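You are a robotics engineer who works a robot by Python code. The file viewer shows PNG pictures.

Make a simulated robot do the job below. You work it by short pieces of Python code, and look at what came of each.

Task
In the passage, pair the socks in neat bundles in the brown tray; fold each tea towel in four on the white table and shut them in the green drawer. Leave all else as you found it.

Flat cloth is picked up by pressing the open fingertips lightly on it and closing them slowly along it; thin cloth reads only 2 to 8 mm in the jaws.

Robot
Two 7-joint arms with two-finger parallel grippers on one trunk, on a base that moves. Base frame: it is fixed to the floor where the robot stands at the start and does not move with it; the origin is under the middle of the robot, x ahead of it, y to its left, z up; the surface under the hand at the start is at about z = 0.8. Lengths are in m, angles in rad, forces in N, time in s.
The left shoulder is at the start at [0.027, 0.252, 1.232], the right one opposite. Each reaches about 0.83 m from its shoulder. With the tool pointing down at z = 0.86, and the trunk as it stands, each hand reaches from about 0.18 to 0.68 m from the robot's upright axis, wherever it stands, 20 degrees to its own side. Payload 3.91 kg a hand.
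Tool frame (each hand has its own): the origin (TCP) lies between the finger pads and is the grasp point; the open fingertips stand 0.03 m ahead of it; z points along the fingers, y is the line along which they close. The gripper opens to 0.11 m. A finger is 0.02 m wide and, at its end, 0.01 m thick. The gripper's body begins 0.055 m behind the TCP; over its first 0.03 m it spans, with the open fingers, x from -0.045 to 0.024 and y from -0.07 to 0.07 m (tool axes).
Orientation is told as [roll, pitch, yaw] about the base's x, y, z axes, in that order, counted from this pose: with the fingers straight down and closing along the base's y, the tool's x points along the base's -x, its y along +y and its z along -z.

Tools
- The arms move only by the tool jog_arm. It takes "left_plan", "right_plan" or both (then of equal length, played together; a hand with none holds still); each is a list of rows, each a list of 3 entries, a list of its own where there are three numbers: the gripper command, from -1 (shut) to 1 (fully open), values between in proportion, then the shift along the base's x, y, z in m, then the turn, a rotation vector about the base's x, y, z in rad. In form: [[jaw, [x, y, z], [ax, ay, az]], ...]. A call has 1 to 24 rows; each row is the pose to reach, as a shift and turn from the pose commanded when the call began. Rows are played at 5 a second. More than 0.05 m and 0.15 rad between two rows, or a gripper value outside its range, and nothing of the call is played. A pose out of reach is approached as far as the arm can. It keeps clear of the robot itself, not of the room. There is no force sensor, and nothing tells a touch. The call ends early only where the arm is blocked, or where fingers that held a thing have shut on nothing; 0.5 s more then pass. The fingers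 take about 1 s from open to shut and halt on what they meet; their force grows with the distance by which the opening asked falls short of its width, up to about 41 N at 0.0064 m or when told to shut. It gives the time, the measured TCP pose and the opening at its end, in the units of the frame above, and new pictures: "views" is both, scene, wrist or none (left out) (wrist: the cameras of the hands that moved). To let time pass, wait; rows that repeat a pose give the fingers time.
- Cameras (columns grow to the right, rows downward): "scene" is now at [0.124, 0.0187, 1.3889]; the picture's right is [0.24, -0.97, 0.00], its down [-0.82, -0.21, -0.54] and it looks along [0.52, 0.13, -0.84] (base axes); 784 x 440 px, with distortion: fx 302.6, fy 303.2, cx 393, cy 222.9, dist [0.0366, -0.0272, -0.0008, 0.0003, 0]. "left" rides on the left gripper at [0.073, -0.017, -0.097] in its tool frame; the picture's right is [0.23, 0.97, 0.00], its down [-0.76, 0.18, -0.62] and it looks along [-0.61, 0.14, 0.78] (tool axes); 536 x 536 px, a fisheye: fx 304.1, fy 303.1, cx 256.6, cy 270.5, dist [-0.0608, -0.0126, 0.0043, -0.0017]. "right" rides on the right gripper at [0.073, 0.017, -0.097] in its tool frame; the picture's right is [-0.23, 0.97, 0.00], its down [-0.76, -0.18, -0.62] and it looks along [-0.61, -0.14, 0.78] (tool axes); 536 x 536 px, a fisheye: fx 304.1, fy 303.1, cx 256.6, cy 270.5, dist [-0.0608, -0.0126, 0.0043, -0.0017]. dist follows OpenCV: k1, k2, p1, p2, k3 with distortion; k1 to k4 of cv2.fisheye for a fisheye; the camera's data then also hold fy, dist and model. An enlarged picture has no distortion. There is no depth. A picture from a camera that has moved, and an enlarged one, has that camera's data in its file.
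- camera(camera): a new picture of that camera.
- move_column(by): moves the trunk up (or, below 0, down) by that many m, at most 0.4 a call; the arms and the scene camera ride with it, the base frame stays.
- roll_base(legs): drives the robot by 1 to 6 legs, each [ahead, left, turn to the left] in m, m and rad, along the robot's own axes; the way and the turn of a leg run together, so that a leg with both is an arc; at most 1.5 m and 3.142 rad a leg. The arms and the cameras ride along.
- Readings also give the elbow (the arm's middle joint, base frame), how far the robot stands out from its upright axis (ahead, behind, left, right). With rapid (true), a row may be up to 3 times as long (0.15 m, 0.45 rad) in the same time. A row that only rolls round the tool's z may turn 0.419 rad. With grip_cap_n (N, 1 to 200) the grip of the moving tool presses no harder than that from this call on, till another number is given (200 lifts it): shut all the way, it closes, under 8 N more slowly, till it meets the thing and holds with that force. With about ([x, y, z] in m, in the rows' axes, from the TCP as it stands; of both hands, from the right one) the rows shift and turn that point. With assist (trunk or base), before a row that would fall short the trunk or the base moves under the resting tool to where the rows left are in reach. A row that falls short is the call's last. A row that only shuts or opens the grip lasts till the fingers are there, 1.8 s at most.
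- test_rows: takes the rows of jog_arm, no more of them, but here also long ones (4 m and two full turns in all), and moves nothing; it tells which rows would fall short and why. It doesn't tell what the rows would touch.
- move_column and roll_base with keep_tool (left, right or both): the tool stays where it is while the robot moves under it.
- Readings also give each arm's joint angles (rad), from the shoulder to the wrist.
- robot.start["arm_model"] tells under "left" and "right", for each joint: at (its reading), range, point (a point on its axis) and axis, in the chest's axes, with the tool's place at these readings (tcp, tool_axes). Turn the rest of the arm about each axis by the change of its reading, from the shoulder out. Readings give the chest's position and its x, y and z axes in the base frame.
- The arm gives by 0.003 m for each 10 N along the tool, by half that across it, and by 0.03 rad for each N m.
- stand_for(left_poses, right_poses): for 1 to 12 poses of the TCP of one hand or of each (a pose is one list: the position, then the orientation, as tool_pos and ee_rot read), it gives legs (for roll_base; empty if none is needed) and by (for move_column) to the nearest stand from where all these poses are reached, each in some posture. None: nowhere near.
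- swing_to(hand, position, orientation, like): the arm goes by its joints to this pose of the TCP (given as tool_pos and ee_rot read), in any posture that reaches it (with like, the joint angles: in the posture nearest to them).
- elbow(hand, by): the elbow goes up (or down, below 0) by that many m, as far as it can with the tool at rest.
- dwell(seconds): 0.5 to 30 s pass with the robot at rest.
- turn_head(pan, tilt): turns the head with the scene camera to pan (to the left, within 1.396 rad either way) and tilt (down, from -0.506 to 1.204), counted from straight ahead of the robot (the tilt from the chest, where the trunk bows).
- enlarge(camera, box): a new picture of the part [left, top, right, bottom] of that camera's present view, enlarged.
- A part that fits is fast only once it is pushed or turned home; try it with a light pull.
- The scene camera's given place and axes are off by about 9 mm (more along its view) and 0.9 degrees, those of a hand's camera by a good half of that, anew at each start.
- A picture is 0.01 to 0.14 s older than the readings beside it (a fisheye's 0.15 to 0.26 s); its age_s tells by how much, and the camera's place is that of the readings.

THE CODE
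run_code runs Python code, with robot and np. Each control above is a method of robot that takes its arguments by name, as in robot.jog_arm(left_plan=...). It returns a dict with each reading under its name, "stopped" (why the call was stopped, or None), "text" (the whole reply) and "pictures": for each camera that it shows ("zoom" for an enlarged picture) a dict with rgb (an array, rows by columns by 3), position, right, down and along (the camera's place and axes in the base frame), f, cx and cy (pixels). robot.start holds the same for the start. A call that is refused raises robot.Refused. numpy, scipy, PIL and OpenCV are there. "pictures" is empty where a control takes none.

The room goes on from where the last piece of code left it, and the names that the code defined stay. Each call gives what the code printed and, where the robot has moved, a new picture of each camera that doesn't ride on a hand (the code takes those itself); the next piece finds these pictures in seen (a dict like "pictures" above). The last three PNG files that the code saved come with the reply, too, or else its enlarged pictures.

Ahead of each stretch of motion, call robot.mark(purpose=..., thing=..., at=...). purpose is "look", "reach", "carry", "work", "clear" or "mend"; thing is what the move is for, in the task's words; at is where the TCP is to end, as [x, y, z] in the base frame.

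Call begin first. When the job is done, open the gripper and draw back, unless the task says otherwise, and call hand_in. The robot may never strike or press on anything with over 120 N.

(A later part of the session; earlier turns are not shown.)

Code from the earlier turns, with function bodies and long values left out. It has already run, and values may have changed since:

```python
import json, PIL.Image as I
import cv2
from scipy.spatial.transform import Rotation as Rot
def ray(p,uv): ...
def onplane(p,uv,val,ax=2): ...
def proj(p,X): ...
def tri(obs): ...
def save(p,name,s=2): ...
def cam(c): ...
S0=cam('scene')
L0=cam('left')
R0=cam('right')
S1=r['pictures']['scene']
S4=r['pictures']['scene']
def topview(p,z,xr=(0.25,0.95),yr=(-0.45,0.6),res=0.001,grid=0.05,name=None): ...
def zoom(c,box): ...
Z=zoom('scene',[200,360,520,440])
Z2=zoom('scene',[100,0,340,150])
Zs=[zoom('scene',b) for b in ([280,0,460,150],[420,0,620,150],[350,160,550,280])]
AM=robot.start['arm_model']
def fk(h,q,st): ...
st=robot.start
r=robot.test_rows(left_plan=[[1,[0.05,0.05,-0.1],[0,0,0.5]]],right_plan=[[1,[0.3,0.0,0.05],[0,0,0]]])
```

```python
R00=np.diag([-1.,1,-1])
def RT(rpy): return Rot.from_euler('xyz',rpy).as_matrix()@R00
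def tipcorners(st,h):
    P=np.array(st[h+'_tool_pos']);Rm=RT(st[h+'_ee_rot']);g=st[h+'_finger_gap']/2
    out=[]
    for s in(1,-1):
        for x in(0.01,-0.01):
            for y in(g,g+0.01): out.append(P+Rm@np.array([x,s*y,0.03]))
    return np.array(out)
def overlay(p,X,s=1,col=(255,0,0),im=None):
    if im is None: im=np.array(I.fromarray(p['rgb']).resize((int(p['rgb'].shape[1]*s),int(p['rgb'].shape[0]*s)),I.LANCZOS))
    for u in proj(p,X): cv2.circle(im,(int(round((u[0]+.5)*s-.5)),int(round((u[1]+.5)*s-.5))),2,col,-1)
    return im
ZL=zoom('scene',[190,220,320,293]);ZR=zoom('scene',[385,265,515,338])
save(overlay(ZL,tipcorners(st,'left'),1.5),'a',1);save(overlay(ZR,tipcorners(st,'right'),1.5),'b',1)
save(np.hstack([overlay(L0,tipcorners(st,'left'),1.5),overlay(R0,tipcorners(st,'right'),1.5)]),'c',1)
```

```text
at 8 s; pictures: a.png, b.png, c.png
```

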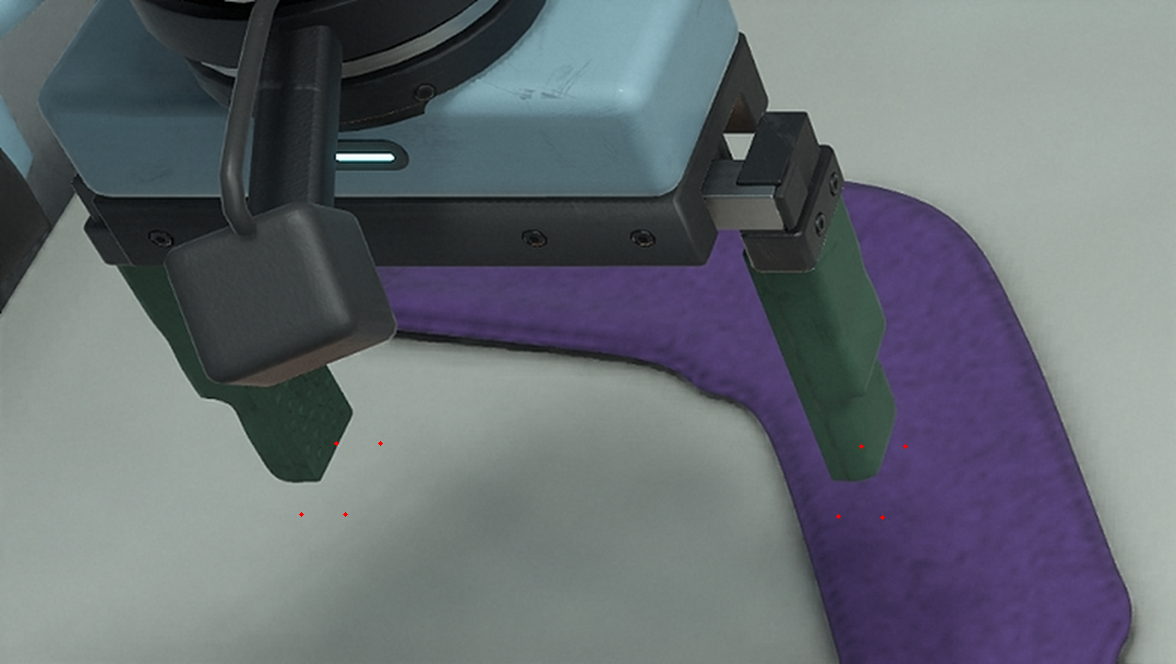

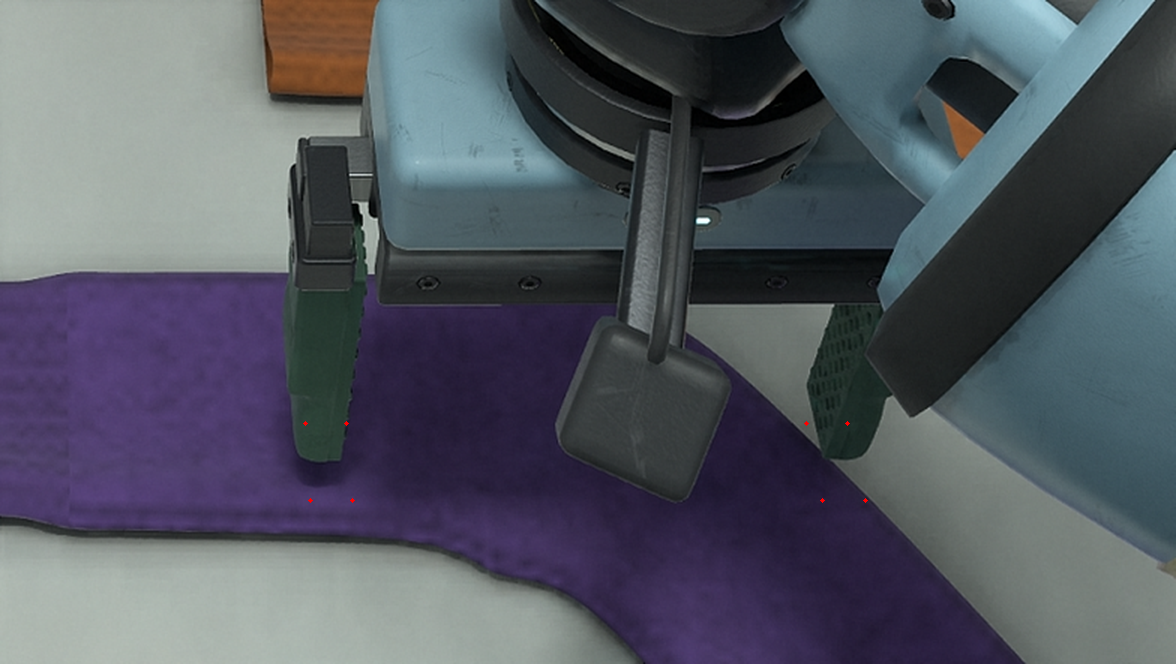

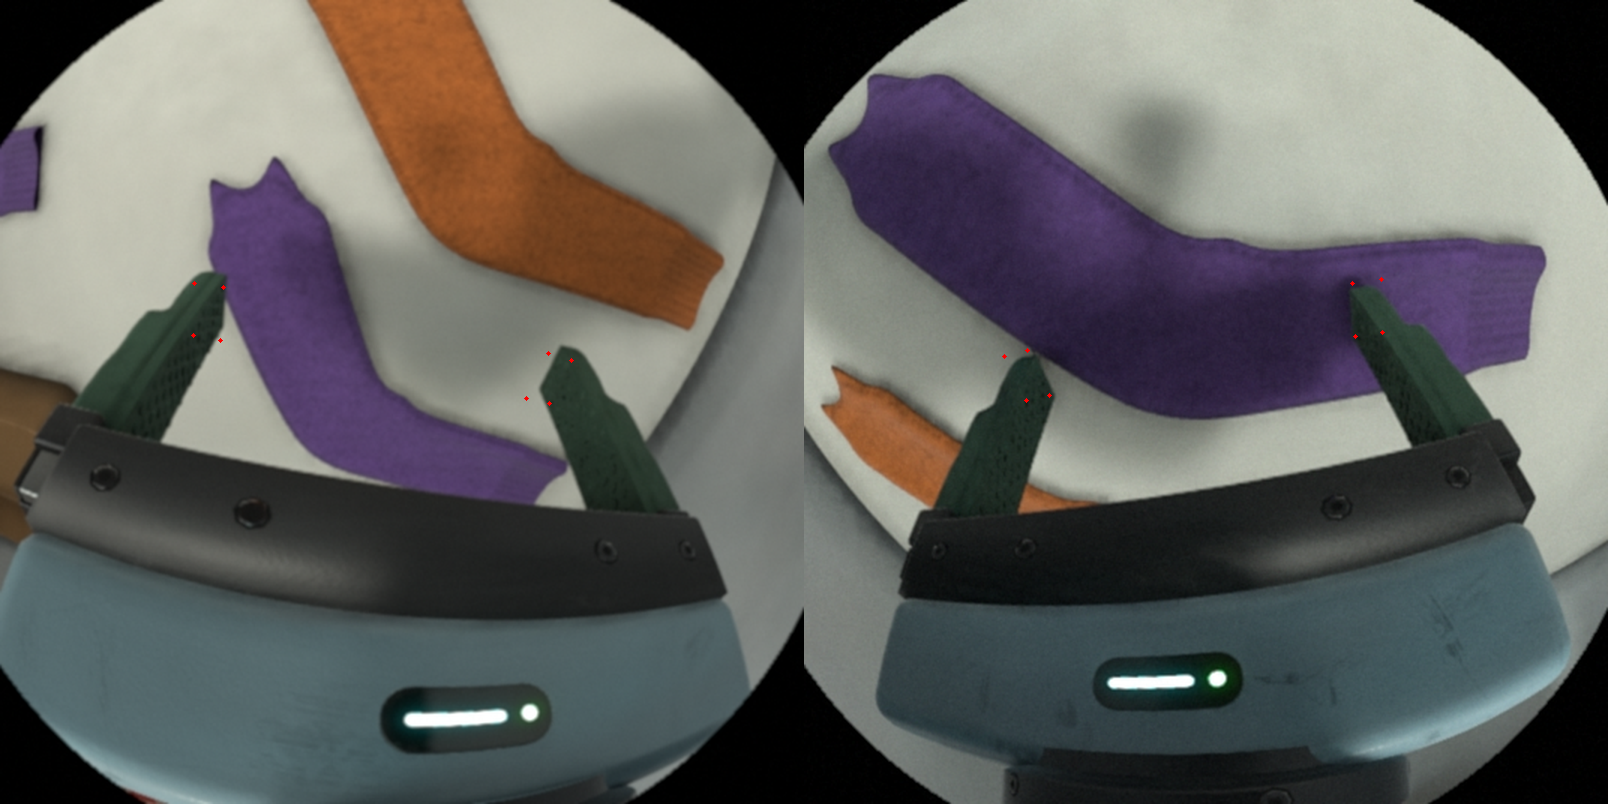

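```python
from scipy.optimize import least_squares
def corr(p,c):
    M=np.stack([p['right'],p['down'],p['along']],1)
    M2=M@Rot.from_rotvec(c[:3]).as_matrix()
    q=dict(p);q['position']=p['position']+M@c[3:6];q['right'],q['down'],q['along']=M2.T
    return q
def tipc(st,h,s,x):
    P=np.array(st[h+'_tool_pos']);Rm=RT(st[h+'_ee_rot']);g=st[h+'_finger_gap']/2
    return P+Rm@np.array([x*0.01,s*g,0.03])
def px(u,v,s): return np.array([(u+.5)/s-.5,(v+.5)/s-.5])
known=[] # (cam idx,pic,uv,X,hand)
for pic,ci,h,s,x,u,v in [(ZL,0,'left',1,1,320,480),(ZL,0,'left',1,-1,352,412),(ZL,0,'left',-1,1,831,479),
   (ZR,0,'right',1,1,341,461),(ZR,0,'right',-1,1,828,457),(ZR,0,'right',-1,-1,807,385),
   (L0,1,'left',-1,1,226,276),(L0,1,'left',-1,-1,222,326),(L0,1,'left',1,1,561,347),(L0,1,'left',1,-1,541,389),
   (R0,2,'right',-1,1,230,356),(R0,2,'right',-1,-1,250,395),(R0,2,'right',1,1,546,287),(R0,2,'right',1,-1,548,335)]:
    known.append((ci,pic,px(u,v,1.5),tipc(st,h,s,x),h))
feats=[[(0,S0,844,461),(0,S4,749,641),(2,R0,988,335),(1,L0,57,168)],
[(0,S0,852,417),(0,S4,749,592),(2,R0,964,476),(1,L0,50,279)],
[(0,S0,472,384),(0,S4,318,648),(1,L0,964,348)],
[(0,S0,493,347),(0,S4,345,600),(1,L0,920,438)],
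[(0,S0,704,413),(0,S4,594,621),(1,L0,367,210)],
[(0,S0,736,407),(0,S4,627,606),(1,L0,283,240)],
[(0,S4,1023,784),(2,R0,90,101)],
[(0,S4,1053,762),(2,R0,34,199),(0,S0,1119,630)]]
def res(v):
    C=v[:18].reshape(3,6);off={'left':v[18:21],'right':v[21:24]};zs=v[24];XY=v[25:].reshape(-1,2)
    r=[C[0,:3]/0.01,C[0,3:]/0.006,C[1:,:3].ravel()/0.006,C[1:,3:].ravel()/0.0035,v[18:24]/0.0025,[(zs-0.804)/0.01]]
    for ci,pic,uv,X,h in known:
        Xx=X+(off[h] if ci==0 else 0)
        r.append((proj(corr(pic,C[ci]),Xx)[0]-uv)/(2.5 if ci==0 else 2.0))
    for f,xy in zip(feats,XY):
        for ci,pic,u,v_ in f:
            X=np.array([*xy,zs])-(0 if ci==0 else off['left' if ci==1 else 'right'])
            r.append((proj(corr(pic,C[ci]),X)[0]-px(u,v_,2))/(0.7 if ci==0 else 2.0))
    return np.concatenate(r)
v0=np.concatenate([np.zeros(24),[0.804],np.concatenate([onplane(f[0][1],px(f[0][2],f[0][3],2),0.804)[0,:2] for f in feats])])
s=least_squares(res,v0,loss='soft_l1');v=s.x
print(v[:18].reshape(3,6),v[18:25],v[25:].reshape(-1,2),np.round(res(v),1),sep='\n')
CAL={'scene':v[:6].copy(),'left':v[6:12].copy(),'right':v[12:18].copy()}
S4c=corr(S4,CAL['scene']);S1c=corr(S1,CAL['scene']);S0c=corr(S0,CAL['scene'])
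topview(S4c,v[24],name='a')
print('table corners',onplane(S4c,[px(200,808,2),px(1218,801,2),px(600,395,2)],v[24]-0.004))
for x in (0.90,0.92):
    print(x,'left corner',onplane(S1c,[(260/2,0),(330/2,330/2),(403/2,645/2)],x,0))
    print(x,'right corner',onplane(S1c,[(1173/2,0),(1112/2,360/2),(1057/2,700/2)],x,0))
```

```text
[[-0.0086  0.0072  0.0027 -0.0039  0.0056  0.012 ]
 [-0.0033 -0.0036 -0.0047 -0.0026  0.0023  0.0055]
 [-0.0001 -0.0027  0.0022 -0.0004 -0.0004 -0.0043]]
[-0.0003 -0.0023  0.0003  0.0001  0.0018  0.0008  0.8013]
[[ 0.4744  0.0411]
 [ 0.5341  0.0426]
 [ 0.4705  0.491 ]
 [ 0.5283  0.4929]
 [ 0.499   0.2104]
 [ 0.5159  0.1774]
 [ 0.3358 -0.2112]
 [ 0.3546 -0.2441]]
[-0.9  0.7  0.3 -0.6  0.9  2.  -0.5 -0.6 -0.8 -0.  -0.5  0.4 -0.7  0.7
  1.6 -0.1 -0.1 -1.2 -0.1 -0.9  0.1  0.   0.7  0.3 -0.3  0.2 -0.1  1.
 -1.2 -1.5  0.3  2.   0.4 -0.8  0.8  0.1 -0.6  0.3 -1.1  0.5  0.7  0.2
 -0.9 -0.8  0.5 -0.2 -1.1  0.2  0.5  0.  -0.   0.4  1.1 -0.3 -0.4 -0.7
  0.1 -1.7 -0.6 -0.7  0.5  0.1  0.  -0.1  0.4  0.2  0.5 -0.2 -0.  -1.1
  0.2  0.4 -0.2 -0.6 -0.  -0.   0.7  0.1 -0.1  0.3  0.5  0.3 -0.4 -0.1
  0.3  0.  -0.1 -0.1 -0.3  0.1  1.1 -0.2  0.5 -0.  -0.2 -0.3 -0.3 -0.2
 -0.6 -0.  -0.4  0.2  0.3]
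table corners [[ 0.3182  0.5186  0.7973]
 [ 0.3222 -0.3816  0.7973]
 [ 0.8982  0.2912  0.7973]]
0.9 left corner [[0.9    0.5352 1.69  ]
 [0.9    0.5353 1.3556]
 [0.9    0.5331 0.9203]]
0.9 right corner [[ 0.9    -0.4007  1.689 ]
 [ 0.9    -0.3993  1.3186]
 [ 0.9    -0.3997  0.8191]]
0.92 left corner [[0.92   0.5496 1.6967]
 [0.92   0.5497 1.3531]
 [0.92   0.5475 0.9059]]
0.92 right corner [[ 0.92   -0.4118  1.6956]
 [ 0.92   -0.4103  1.3151]
 [ 0.92   -0.4107  0.8021]]
at 8 s; pictures: a.png
```

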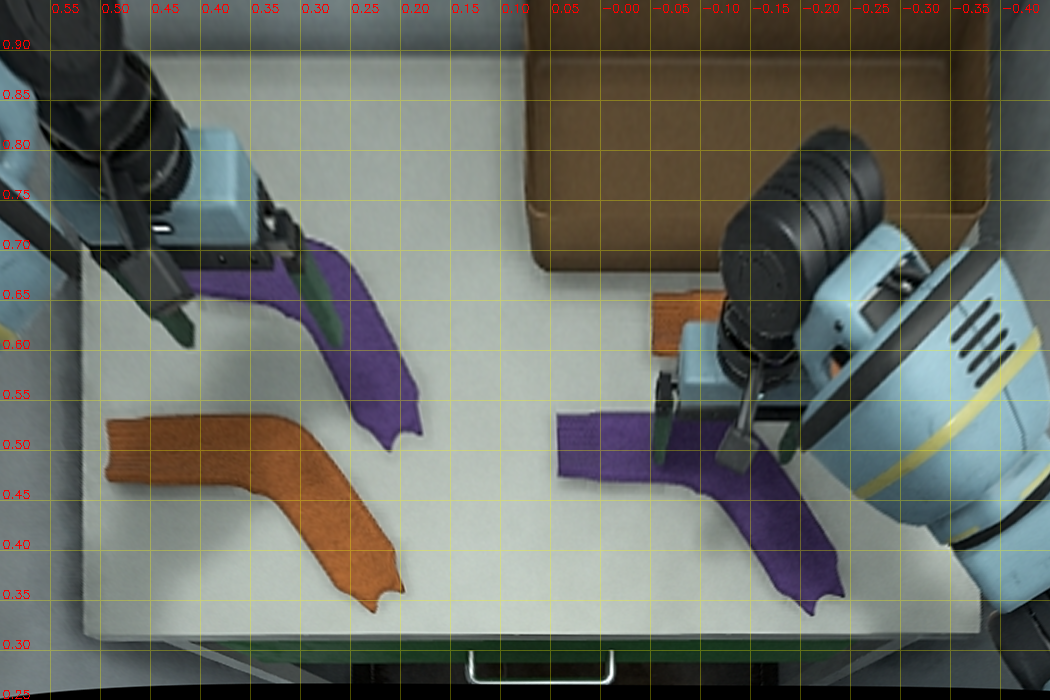

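```python
P=np.array(st['right_tool_pos'])
for z in (0.85,0.72,0.6):
    rows=[[1,list(np.array([x,0.0,z])-P),[0,0,0]] for x in np.arange(0.36,-0.1,-0.02)]
    print(z,robot.test_rows(right_plan=rows[:24])['text'][:420])
def rv(R1,R0): return Rot.from_matrix(R1@R0.T).as_rotvec()
for z in (0.85,0.75,0.68):
    Rt=Rot.from_euler('y',0.9).as_matrix()@R00
    rows=[[-1,list(np.array([x,0.0,z])-P),list(rv(Rt,R00))] for x in np.arange(0.30,-0.17,-0.02)]
    print(z,Rt[:,2],robot.test_rows(right_plan=rows[:24])['text'][:420])
```

```text
0.85 right hand would fall short: row 12, 13, 14, 15, 16, 17, 18, 19, 20, 21, 22, 23 (row 12: the arm would meet the robot's body; short by 0.019 m and 0.0 rad; the last pose is in reach with the trunk moved by -0.45 m; with assist the robot looks for a place from which the rows are in reach)
0.72 right hand would fall short: row 15, 16, 17, 18, 19, 20, 21, 22, 23 (row 15: the arm would meet the robot's body; short by 0.02 m and 0.0 rad; no clear posture reaches the last pose from here; it does with the base 0.141 m ahead and 0.141 to the left; with assist the robot looks for a place from which the rows are in reach)
0.6 right hand would fall short: row 17, 18, 19, 20, 21, 22, 23 (row 17: the arm would meet the robot's body; short by 0.016 m and 0.0 rad; no clear posture reaches the last pose from here; it does with the base 0.141 m ahead and 0.141 to the left; with assist the robot looks for a place from which the rows are in reach)
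0.85 [-0.7833  0.     -0.6216] right hand would fall short: row 15, 16, 17, 18, 19, 20, 21, 22, 23, 24 (row 15: the arm would meet the robot's body; short by 0.02 m and 0.0 rad; no clear posture reaches the last pose from here; it does with the base 0.1 m ahead and 0.0 to the left and the trunk moved by -0.3; with assist the robot looks for a place from which the rows are in reach)
0.75 [-0.7833  0.     -0.6216] right hand would fall short: row 16, 17, 18, 19, 20, 21, 22, 23, 24 (row 16: the arm would meet the robot's body; short by 0.016 m and 0.0 rad; no clear posture reaches the last pose from here; it does with the base 0.141 m ahead and 0.141 to the left; with assist the robot looks for a place from which the rows are in reach)
0.68 [-0.7833  0.     -0.6216] right hand would fall short: row 1, 2, 15, 16, 17, 18, 19, 20, 21, 22, 23, 24 (row 1: the arm is stretched; short by 0.022 m and 0.07 rad; no clear posture reaches the last pose from here; it does with the base -0.2 m ahead and 0.0 to the left; with assist the robot looks for a place from which the rows are in reach)
at 8 s; pictures: scene
```

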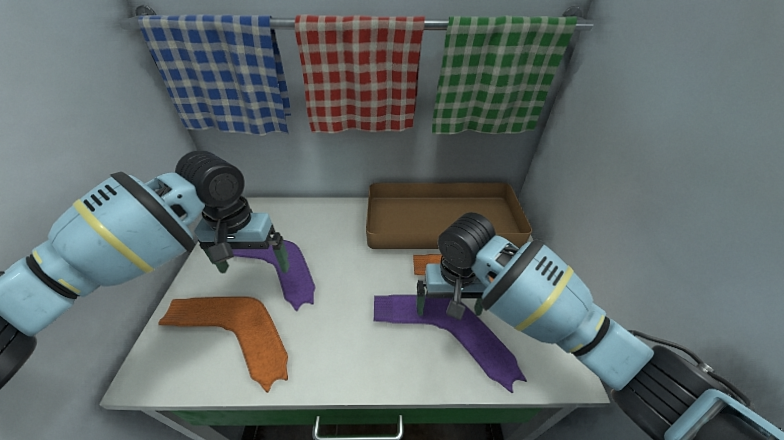

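```python
import time
H=('left','right')
ST=dict(robot.start); CMD={}; JAW={'left':1.0,'right':1.0}; LOG=[]
def sync(r,hands=H):
    for h in hands: CMD[h]=(np.array(r[h+'_tool_pos']),RT(r[h+'_ee_rot']))
def upd(r):
    global ST
    ST={k:v for k,v in r.items() if k!='pictures'};LOG.append(ST)
def show(r=None):
    r=r or ST
    print('t',r['time_s'],'stopped',r['stopped'],'base',r['robot x, y, heading'],'out',r['stands out'],'chest',r['chest position'])
    for h in H:
        print(' ',h,r[h+'_tool_pos'],r[h+'_ee_rot'],'gap',r[h+'_finger_gap'],'elb',r[h+'_elbow'],'q',r[h+'_joint angles'])
def C(c):
    return corr(cam(c),CAL[c])
def CZ(c,box): return corr(zoom(c,box),CAL[c])
robot.mark(purpose='reach',thing='left purple sock',at=[0.63,0.35,0.9375])
r=robot.elbow(hand='left',by=-0.12);upd(r);show()
```

```text
t 9.6 stopped None base [0.002, -0.0023, -0.001] out [0.58, 0.28, 0.46, 0.4] chest [0.008, -0.0, 1.2366]
  left [0.5309, 0.2796, 0.9376] [0.005, 0.002, 0.0] gap 0.11 elb [0.2579, 0.38, 1.0271] q [1.005, 0.436, -0.482, 1.47, 0.696, -1.984, 0.421]
  right [0.4839, -0.1201, 0.8504] [-0.002, -0.003, 0.0] gap 0.11 elb [0.2577, -0.328, 1.002] q [0.977, 0.298, -0.881, 1.489, 0.726, -1.766, 0.812]
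at 10 s; pictures: scene
```

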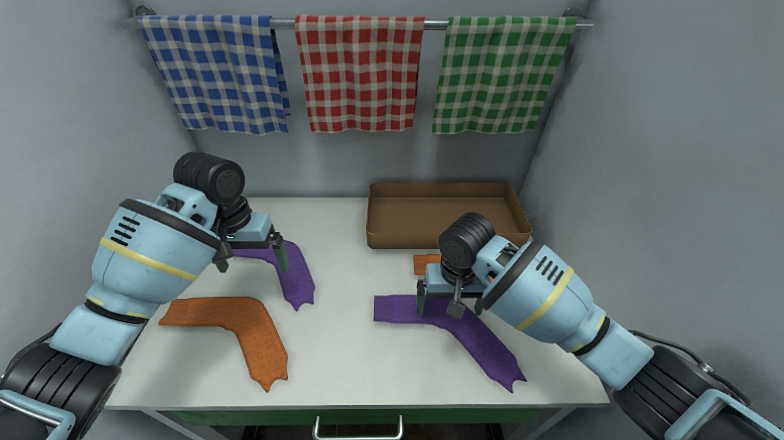

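```python
r=robot.roll_base(legs=[[0.11,0.06,0]]);upd(r);sync(r);show()
S=C('scene');Lp=C('left');Rp=C('right')
topview(S,0.801,name='a');topview(Lp,0.801,name='b');topview(Rp,0.801,name='c')
```

```text
t 11.4 stopped None base [0.1115, 0.0595, 0.004] out [0.58, 0.28, 0.46, 0.4] chest [0.116, 0.0613, 1.2366]
  left [0.6375, 0.3436, 0.9381] [0.007, 0.002, 0.006] gap 0.11 elb [0.3639, 0.4429, 1.027] q [1.005, 0.438, -0.485, 1.47, 0.698, -1.983, 0.422]
  right [0.5922, -0.0563, 0.8503] [-0.002, -0.004, 0.005] gap 0.11 elb [0.3681, -0.265, 1.0022] q [0.977, 0.298, -0.881, 1.487, 0.726, -1.766, 0.812]
at 11 s; pictures: scene, a.png, b.png, c.png
```

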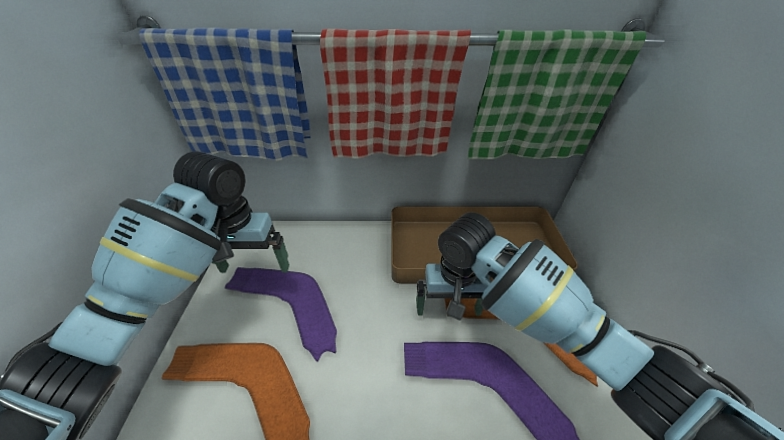

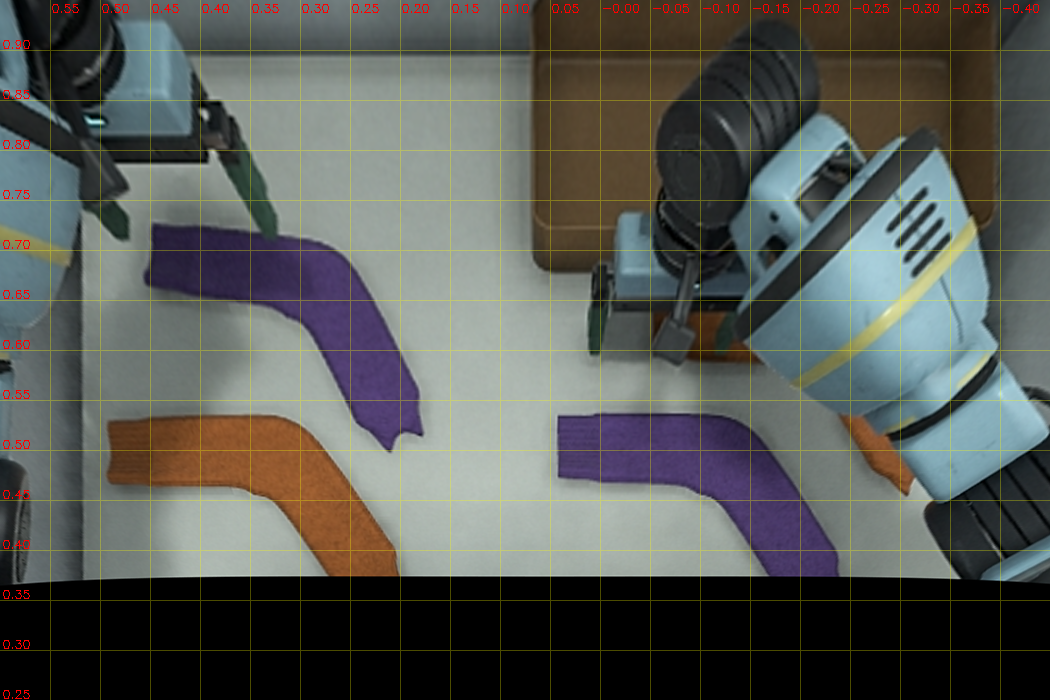

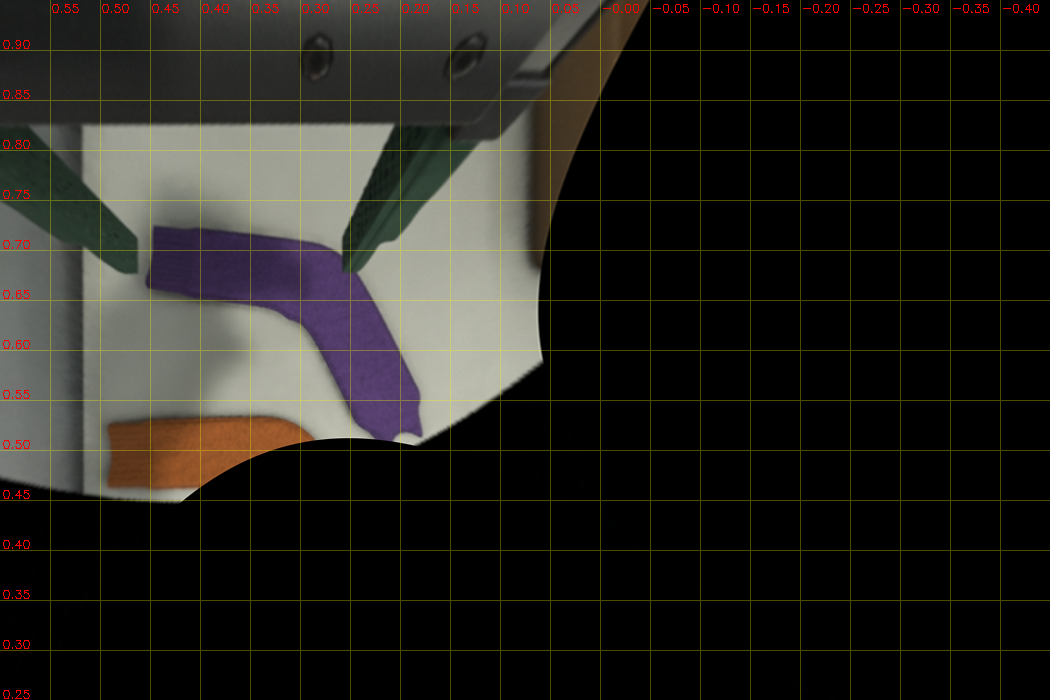

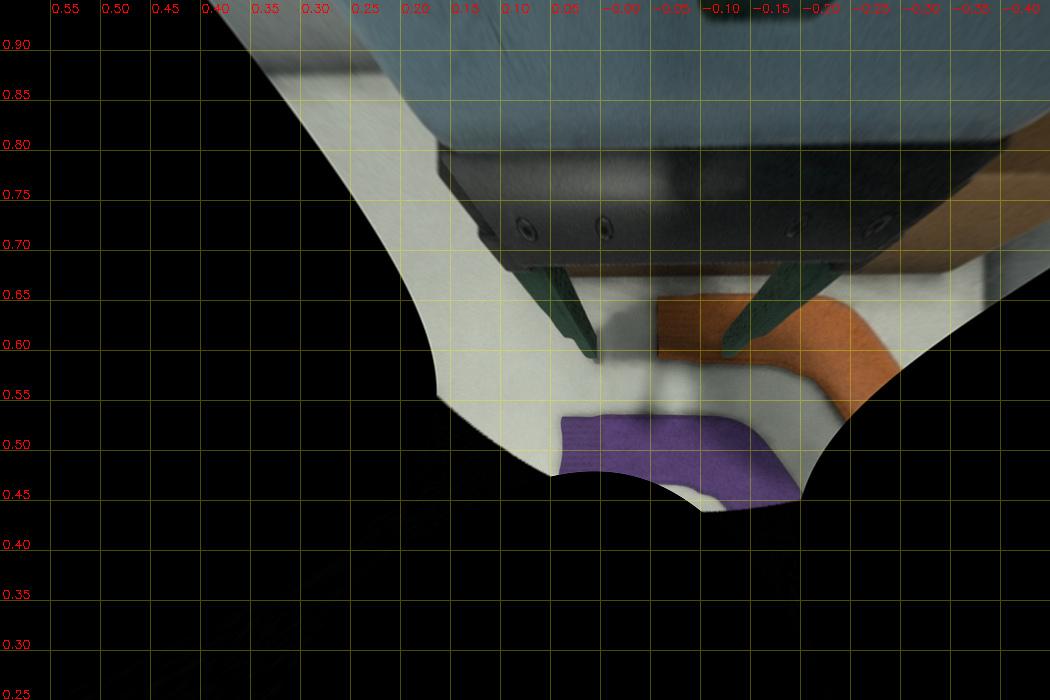

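```python
from scipy.interpolate import PchipInterpolator
from scipy.spatial.transform import Slerp
D=np.pi/180
def RR(yaw=0,tilt=0,tdir=0,roll=0):
    # yaw about vertical, then fingers leaned by tilt toward the horizontal direction tdir (deg)
    ax=np.array([np.sin(tdir*D),-np.cos(tdir*D),0])
    return Rot.from_rotvec(ax*tilt*D).as_matrix()@Rot.from_euler('z',yaw*D).as_matrix()@R00
def gap2j(g): return float(np.clip(g/0.055-1,-1,1))
def W(p,Rm=None,g=None): return (np.array(p,float),Rm,g)
def TIP(p,Rm,g=None): return (np.array(p,float)-0.03*Rm[:,2],Rm,g)
def path(L=None,R=None,v=0.04,w=0.13,ease=True,n=None,start=None,lin=False):
    wp={};start=start or {h:(CMD[h][0],CMD[h][1],JAW[h]) for h in H}
    for h,l in(('left',L),('right',R)):
        if l is None: continue
        o=[start[h]]
        for p,Rm,g in l: o.append((p,o[-1][1] if Rm is None else Rm,o[-1][2] if g is None else gap2j(g)))
        wp[h]=o
    m=len(next(iter(wp.values())))
    dt=[max([max(np.linalg.norm(o[i+1][0]-o[i][0])/v,np.linalg.norm(rv(o[i+1][1],o[i][1]))/w,abs(o[i+1][2]-o[i][2])/0.5,0.05) for o in wp.values()]) for i in range(m-1)]
    T=np.concatenate([[0],np.cumsum(dt)])
    N=n or int(np.ceil(T[-1]))+(1 if ease else 0)
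    while True:
        s=np.ones(N)
        if ease and N>=3: s[0]=0.55;s[-1]=0.45
        ts=np.minimum(np.cumsum(s)/s.sum()*T[-1],T[-1]);out={};ok=True
        for h,o in wp.items():
            Pp=np.array([a[0] for a in o])
            Ps=np.stack([np.interp(ts,T,Pp[:,k]) for k in range(3)],1) if lin else PchipInterpolator(T,Pp)(ts)
            Rs=Slerp(T,Rot.from_matrix([a[1] for a in o]))(ts).as_matrix();Js=np.interp(ts,T,[a[2] for a in o])
            out[h]=list(zip(Ps,Rs,Js));prev=o[0]
            for a in out[h]:
                if np.linalg.norm(a[0]-prev[0])>0.0495 or np.linalg.norm(rv(a[1],prev[1]))>0.148: ok=False
                prev=a
        if ok: return out
        N+=1
def cat(*ps):
    return {h:sum([p[h] for p in ps],[]) for h in ps[0]}
def endof(p):
    return {h:(p[h][-1] if h in p else (CMD[h][0],CMD[h][1],JAW[h])) for h in H}
def rows_of(seq,h): return [[float(j),[float(x) for x in p-CMD[h][0]],[float(x) for x in rv(Rm,CMD[h][1])]] for p,Rm,j in seq]
def ikstep(h,q,p,Rm,st,it=30):
    lo,hi=np.array(AM[h]['range']).T;lo=lo+0.02;hi=hi-0.02;q=np.array(q,float)
    for _ in range(it):
        t,Rt,pts,axs=fk(h,q,st);e=np.concatenate([p-t,rv(Rm,Rt)*0.3])
        if np.linalg.norm(e)<2e-4:break
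        J=np.vstack([np.cross(axs,t-pts).T,axs.T*0.3]);free=np.ones(7,bool)
        for k in range(3):
            Jf=J*free;dq=Jf.T@np.linalg.solve(Jf@Jf.T+1e-4*np.eye(6),e)
            bad=free&(((q<=lo)&(dq<0))|((q>=hi)&(dq>0)))
            if not bad.any():break
            free&=~bad
        q=np.clip(q+dq*min(1,0.2/np.abs(dq).max()),lo,hi)
    return q,np.linalg.norm(e)
def sim(pl,st=None,q0=None,verbose=True):
    st=st or ST;res={}
    for h,seq in pl.items():
        q=np.array(st[h+'_joint angles'] if q0 is None else q0[h]);E=[];er=[];Q=[]
        for p,Rm,j in seq:
            q,e=ikstep(h,q,p,Rm,st);E.append(fk(h,q,st)[2][3]);er.append(e);Q.append(q)
        E=np.array(E);res[h]=q
        if verbose: print(' sim',h,'n',len(seq),'elbow y range',E[:,1].min().round(3),E[:,1].max().round(3),'zmin',E[:,2].min().round(3),'end',E[-1].round(3),'maxerr',round(max(er),4),'q',q.round(2))
    return res
def test(pl):
    n=len(next(iter(pl.values())));idx=np.unique(np.round(np.linspace(0,n-1,min(n,24))).astype(int))
    r=robot.test_rows(**{h+'_plan':rows_of([s[i] for i in idx],h) for h,s in pl.items()});print(' test:',r['text'][:600]);return r
def play(pl,quiet=False,**kw):
    n=len(next(iter(pl.values())));k=int(np.ceil(n/24));cuts=np.round(np.linspace(0,n,k+1)).astype(int)
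    for a,b in zip(cuts[:-1],cuts[1:]):
        r=robot.jog_arm(**{h+'_plan':rows_of(s[a:b],h) for h,s in pl.items()},**kw);upd(r)
        for h,s in pl.items(): CMD[h]=(s[b-1][0].copy(),s[b-1][1].copy());JAW[h]=float(s[b-1][2])
        extra=[l for l in r['text'].split('\n') if not any(l.startswith(x) for x in('time_s','left_','right_','trunk travel','robot x','stands out','chest','head pan'))]
        if extra: print('  NOTE',extra)
        if r['stopped'] or any('short' in l for l in extra):
            sync(r,pl.keys());show();return False
    if not quiet:
        show()
        for h in pl: print('   err',h,(np.array(ST[h+'_tool_pos'])-CMD[h][0]).round(4),rv(RT(ST[h+'_ee_rot']),CMD[h][1]).round(3))
    return True
def rigid(A,B):
    A=np.array(A);B=np.array(B);a=A.mean(0);b=B.mean(0);Hh=(A-a).T@(B-b)
    th=np.arctan2(Hh[0,1]-Hh[1,0],Hh[0,0]+Hh[1,1]);M=np.array([[np.cos(th),-np.sin(th)],[np.sin(th),np.cos(th)]])
    return th,(lambda X:(np.array(X)-a)@M.T+b)
PL=[(0.724,0.447),(0.666,0.453),(0.499,0.2104),(0.5159,0.1774)];PR=[(0.5341,0.0426),(0.4744,0.0411),(0.3358,-0.2112),(0.3546,-0.2441)]
th,fP=rigid(PL,PR);print(th/D,fP(PL)-np.array(PR))
gl=np.array([0.692,0.420]);gr=np.array([0.548,0.215]);print(fP([gl,gr]))
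p1=path(L=[W([0.68,0.40,0.90],RR(-4),0.06),W([*gl,0.85],RR(-6),0.04)],R=[W([0.57,0.10,0.89],RR(-35),0.06),W([*gr,0.85],RR(-63),0.04)])
q=sim(p1);test(p1)
p2=path(L=[W([*gl,0.93]),W([*fP(gl),0.93],RR(0)),W([*fP(gl),0.84])],R=[W([*gr,0.93]),W([*fP(gr),0.93],RR(-57)),W([*fP(gr),0.84])],start=endof(p1))
sim(p2,q0=q);test(cat(p1,p2))
for nm,a,b,c in [('red BL',(626,586),(622,263),(333*2,156*2)),('red BR',(822,576),(826,251),(447*2,151*2)),('green BL',(861,586),(865,266),(470*2,157*2)),('green BR',(1058,580),(1073,255),(585*2,154*2)),('blue BR',(580,588),(576,266),(307*2,157*2)),('blue back BR',(591,556),(581,231),(310*2,138*2)),('rail R',(1121,414),(1186,50),(664*2,41*2))]:
    print(nm,tri([(S1c,px(*a,2)),(S4c,px(*b,2)),(S,px(*c,2))]))
```

```text
5.676471462218224 [[ 0.0004  0.0011]
 [ 0.0018  0.0028]
 [-0.0018 -0.0028]
 [-0.0005 -0.0011]]
[[ 0.5054  0.0136]
 [ 0.3823 -0.2046]]
 sim left n 10 elbow y range 0.439 0.449 zmin 1.03 end [0.384 0.439 1.049] maxerr 0.0001 q [ 1.1   0.43 -0.54  0.93  0.67 -1.62  0.02]
 sim right n 10 elbow y range -0.251 -0.041 zmin 1.002 end [ 0.376 -0.041  1.053] maxerr 0.0 q [ 1.13 -0.38 -1.07  0.84  0.6  -1.61  2.13]
 test: right hand would fall short: row 10 (row 10: the arm would meet the robot's body; short by 0.012 m and 0.052 rad; the last pose is in reach with the trunk moved by -0.05 m; with assist the robot looks for a place from which the rows are in reach)
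 sim left n 20 elbow y range 0.279 0.454 zmin 0.991 end [0.365 0.286 0.991] maxerr 0.0001 q [ 0.97 -0.01 -1.13  1.46  0.66 -1.77  1.15]
 sim right n 20 elbow y range -0.475 -0.044 zmin 1.012 end [ 0.22  -0.465  1.06 ] maxerr 0.0002 q [ 0.6   1.04 -0.96  2.3   0.85 -1.54  2.08]
 test: right hand would fall short: row 8 (row 8: the arm would meet the robot's body; short by 0.01 m and 0.035 rad; another posture of the arm reaches the last pose; with assist the robot looks for a place from which the rows are in reach)
red BL (array([0.81  , 0.1904, 1.064 ]), [0.0005134788082364987, 0.000489641747073296, 0.0004762567086233592])
red BR (array([ 0.7998, -0.0447,  1.0826]), [0.0007413630987879806, 0.0015753627294711376, 0.0008475774127975871])
green BL (array([ 0.7993, -0.0917,  1.0676]), [0.0016173466333494519, 0.0018615439470167597, 0.001274291174696933])
green BR (array([ 0.804 , -0.327 ,  1.0736]), [0.001830496698174311, 0.003193234898841046, 0.0019082834176816503])
blue BR (array([0.8221, 0.2492, 1.0541]), [0.0013101054431203453, 0.0007010190148107624, 0.0009860014750366684])
blue back BR (array([0.8426, 0.2399, 1.0872]), [0.000412692889919143, 0.00048680532367288606, 0.00035142057967168567])
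rail R (array([ 0.8168, -0.3743,  1.2727]), [0.0013967205096438045, 0.0009378779672171189, 0.0004675827294147859])
at 11 s; pictures: scene
```

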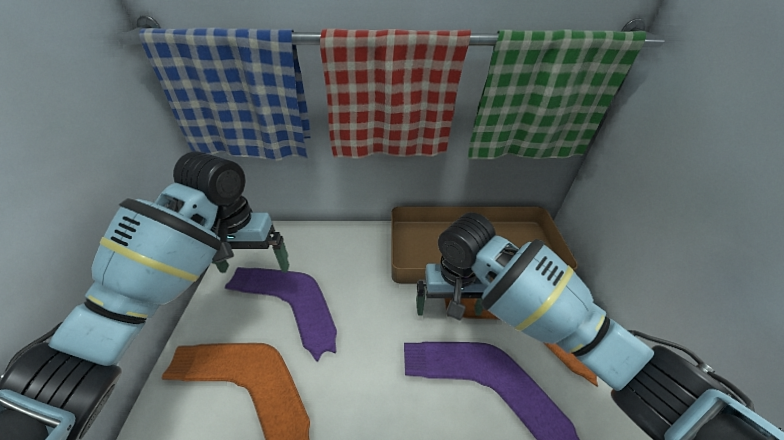

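```python
robot.mark(purpose='reach',thing='left purple sock',at=[0.692,0.42,0.83])
p1=path(L=[W([*gl,0.87],RR(-6),0.04)],R=[W([0.56,0.16,0.87],RR(-55),0.04)])
q=sim(p1);test(p1);play(p1)
```

```text
sim left n 9 elbow y range 0.444 0.449 zmin 1.028 end [0.384 0.444 1.052] maxerr 0.0002 q [ 1.11  0.44 -0.53  0.98  0.68 -1.67  0.03]
 sim right n 9 elbow y range -0.253 -0.073 zmin 0.994 end [ 0.363 -0.073  1.016] maxerr 0.0 q [ 0.99 -0.29 -0.83  1.11  0.38 -1.81  1.87]
 test: every row is in reach
  NOTE ["left joints allow a turn about the tool's z of: [3.142, -3.665]", "right joints allow a turn about the tool's z of: [0.175, -5.236]"]
t 13.8 stopped None base [0.1117, 0.0596, 0.004] out [0.63, 0.28, 0.46, 0.32] chest [0.1167, 0.0621, 1.2366]
  left [0.6918, 0.4203, 0.8694] [0.003, -0.002, -0.104] gap 0.04 elb [0.3849, 0.4519, 1.058] q [1.133, 0.476, -0.616, 0.986, 0.752, -1.646, 0.068]
  right [0.5603, 0.1606, 0.8696] [-0.002, 0.0, -0.958] gap 0.0401 elb [0.377, -0.0851, 1.0239] q [1.052, -0.246, -0.942, 1.107, 0.515, -1.773, 1.937]
   err left [-0.0002  0.0003 -0.0006] [ 0.003 -0.002  0.001]
   err right [ 0.0003  0.0006 -0.0004] [-0.001  0.002  0.002]
at 14 s; pictures: scene
```

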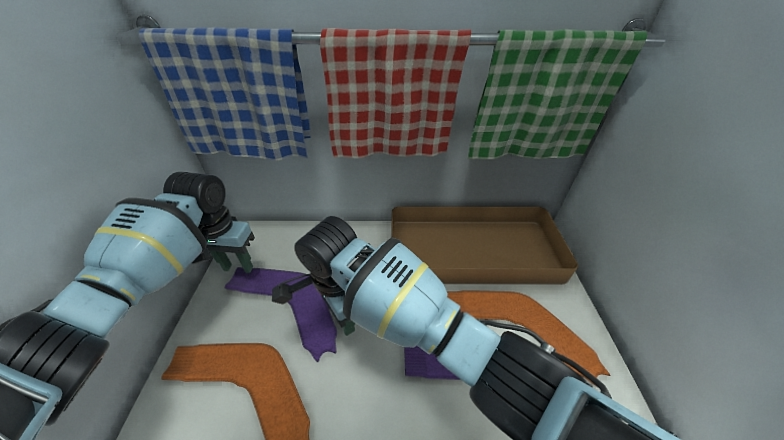

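```python
for yaw in(-55,-63,-70):
    print(yaw);test(path(R=[W([*gr,0.85],RR(yaw)),W([*gr,0.83]),W([*gr,0.92])]))
for yaw in(-63,-70,-80,-100):
    print(yaw);test(path(R=[W(CMD['right'][0],RR(yaw))]))
S5=C('scene');Lp=C('left');Rp=C('right')
topview(S5,0.801,name='a');save(np.hstack([Lp['rgb'],Rp['rgb']]),'b',1.5)
```

```text
-55
 test: right hand would fall short: row 2, 3, 4 (row 2: the arm would meet the robot's body; short by 0.006 m and 0.0 rad; another posture of the arm reaches the last pose; with assist the robot looks for a place from which the rows are in reach)
-63
 test: right hand would fall short: row 2, 3, 4 (row 2: the arm would meet the robot's body; short by 0.008 m and 0.017 rad; another posture of the arm reaches the last pose; with assist the robot looks for a place from which the rows are in reach)
-70
 test: right hand would fall short: row 3, 4 (row 3: the arm would meet the robot's body; short by 0.027 m and 0.07 rad; another posture of the arm reaches the last pose; with assist the robot looks for a place from which the rows are in reach)
-63
 test: every row is in reach
-70
 test: every row is in reach
-80
 test: every row is in reach
-100
 test: every row is in reach
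at 14 s; pictures: scene, a.png, b.png
```

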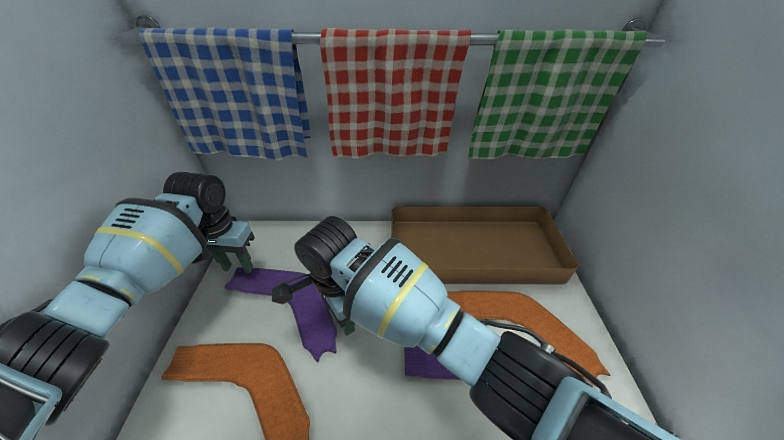

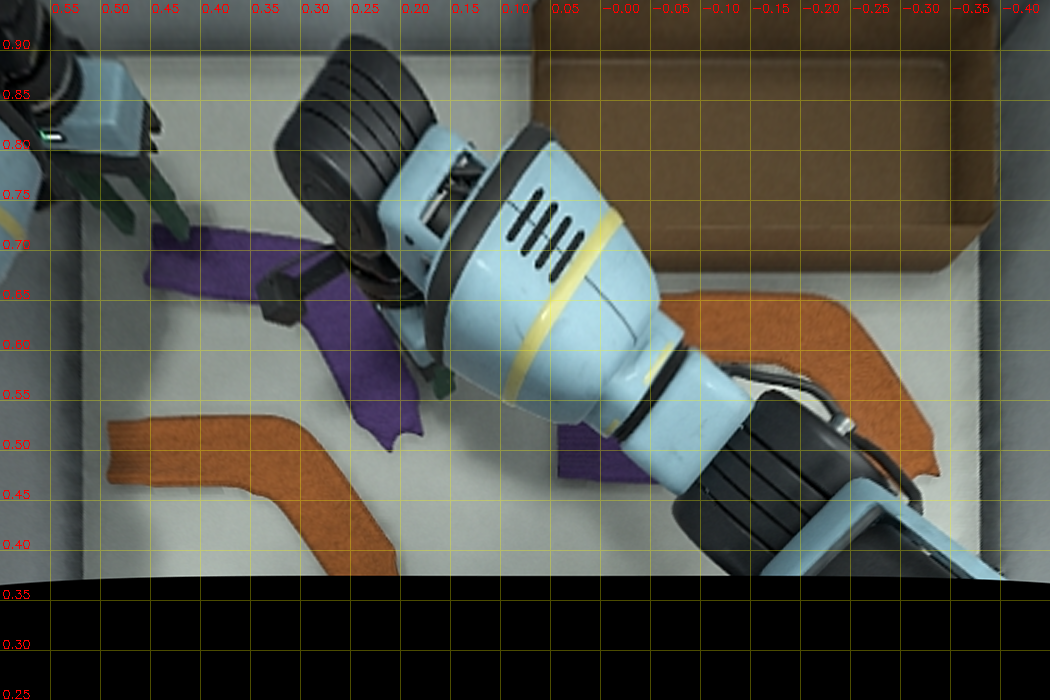

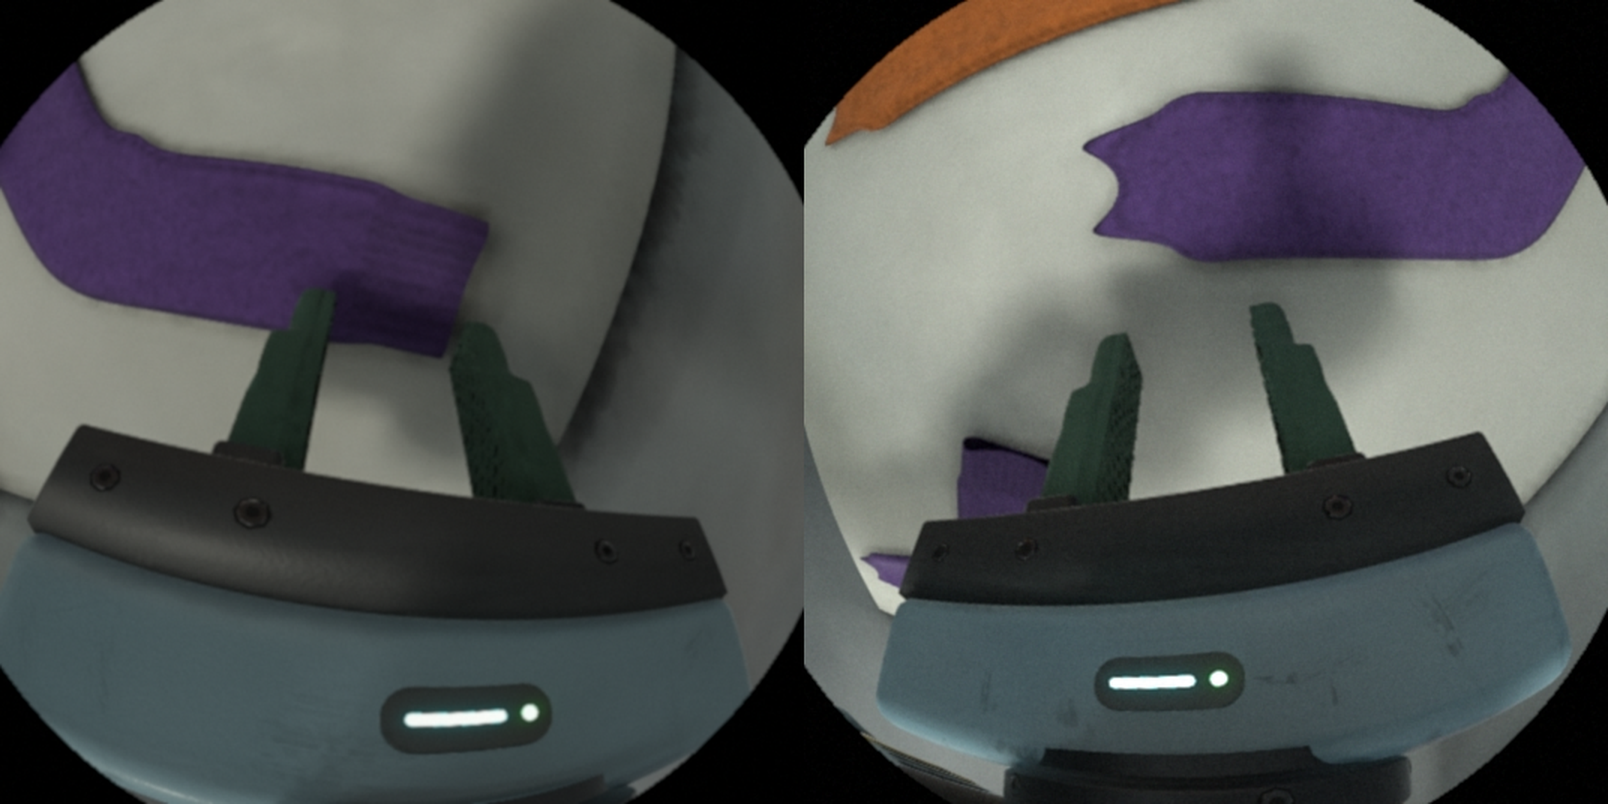

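```python
r=robot.elbow(hand='right',by=0.035);upd(r);show()
p1=path(L=[W([*gl,0.85]),W([*gl,0.833])],R=[W([*gr,0.85],RR(-63)),W([*gr,0.833])],v=0.03)
t=test(p1)
if 'every row' in t['text']:
    play(p1)
    Lp=C('left');Rp=C('right');save(np.hstack([Lp['rgb'],Rp['rgb']]),'b',1.5)
```

```text
t 15.0 stopped None base [0.1117, 0.0596, 0.004] out [0.63, 0.28, 0.46, 0.32] chest [0.1168, 0.062, 1.2363]
  left [0.6918, 0.4202, 0.8699] [0.003, -0.002, -0.104] gap 0.04 elb [0.385, 0.4529, 1.058] q [1.133, 0.476, -0.616, 0.99, 0.754, -1.648, 0.068]
  right [0.5609, 0.1602, 0.8702] [-0.002, 0.0, -0.956] gap 0.0401 elb [0.4111, -0.109, 1.058] q [1.223, -0.155, -1.23, 1.108, 0.855, -1.644, 2.093]
 test: right hand would fall short: row 3, 4 (row 3: the arm would meet the robot's body; short by 0.008 m and 0.017 rad; the last pose is in reach with the trunk moved by -0.05 m; with assist the robot looks for a place from which the rows are in reach)
at 15 s; pictures: scene
```

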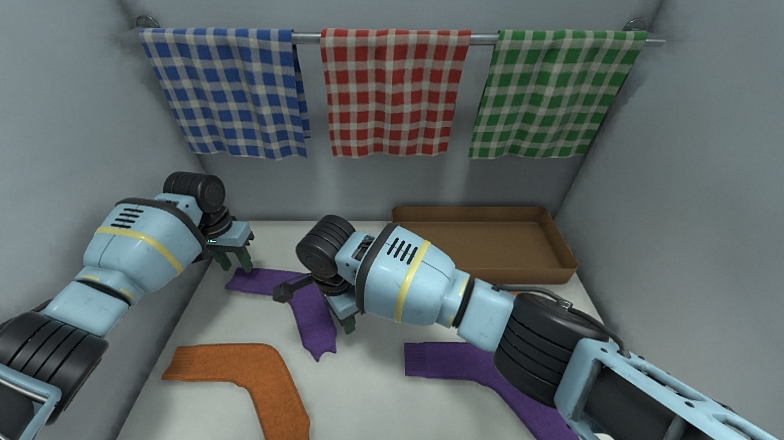

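```python
for tl in (4,6,8,10):
    Rr=RR(-63,tl,117)
    print(tl);test(path(R=[TIP([*gr,0.82],Rr),TIP([*gr,0.799],Rr),TIP([*gr,0.9],Rr)],v=0.03))
```

```text
4
 test: every row is in reach
6
 test: every row is in reach
8
 test: every row is in reach
10
 test: every row is in reach
at 15 s; pictures: scene
```

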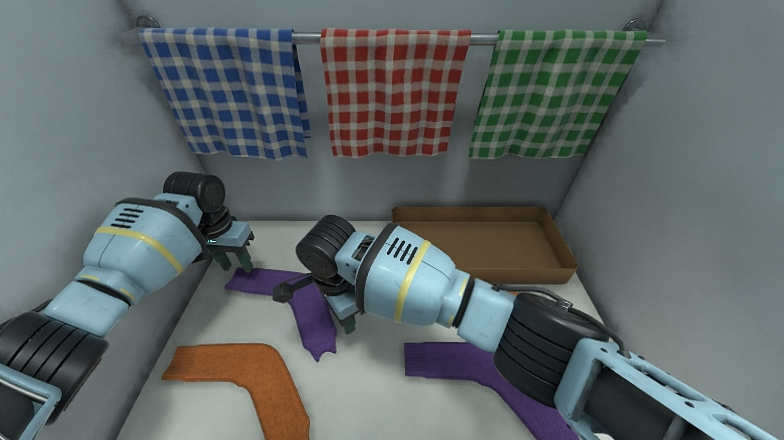

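```python
Rr=RR(-63,5,117);Rl=RR(-6)
p1=path(L=[TIP([*gl,0.82],Rl),TIP([*gl,0.801],Rl)],R=[TIP([*gr,0.82],Rr),TIP([*gr,0.801],Rr)],v=0.025)
play(p1)
def hands(name='b',s=1.5):
    global Lp,Rp
    Lp=C('left');Rp=C('right');save(np.hstack([Lp['rgb'],Rp['rgb']]),name,s)
hands()
```

```text
NOTE ["left joints allow a turn about the tool's z of: [3.142, -3.491]", "right joints allow a turn about the tool's z of: [0.175, -5.236]"]
t 17.1 stopped None base [0.1117, 0.0597, 0.004] out [0.63, 0.28, 0.45, 0.32] chest [0.1161, 0.0615, 1.2366]
  left [0.6927, 0.4202, 0.8337] [0.005, -0.004, -0.104] gap 0.04 elb [0.386, 0.441, 1.0509] q [1.119, 0.438, -0.627, 0.88, 0.73, -1.55, 0.03]
  right [0.5493, 0.2131, 0.8314] [0.002, 0.091, -1.096] gap 0.0401 elb [0.4049, -0.0651, 1.076] q [1.276, -0.291, -1.415, 0.833, 1.051, -1.389, 2.211]
   err left [0.0007 0.0002 0.0027] [ 0.005 -0.004  0.001]
   err right [0.0001 0.0004 0.0005] [ 0.004 -0.     0.003]
at 17 s; pictures: scene, b.png
```

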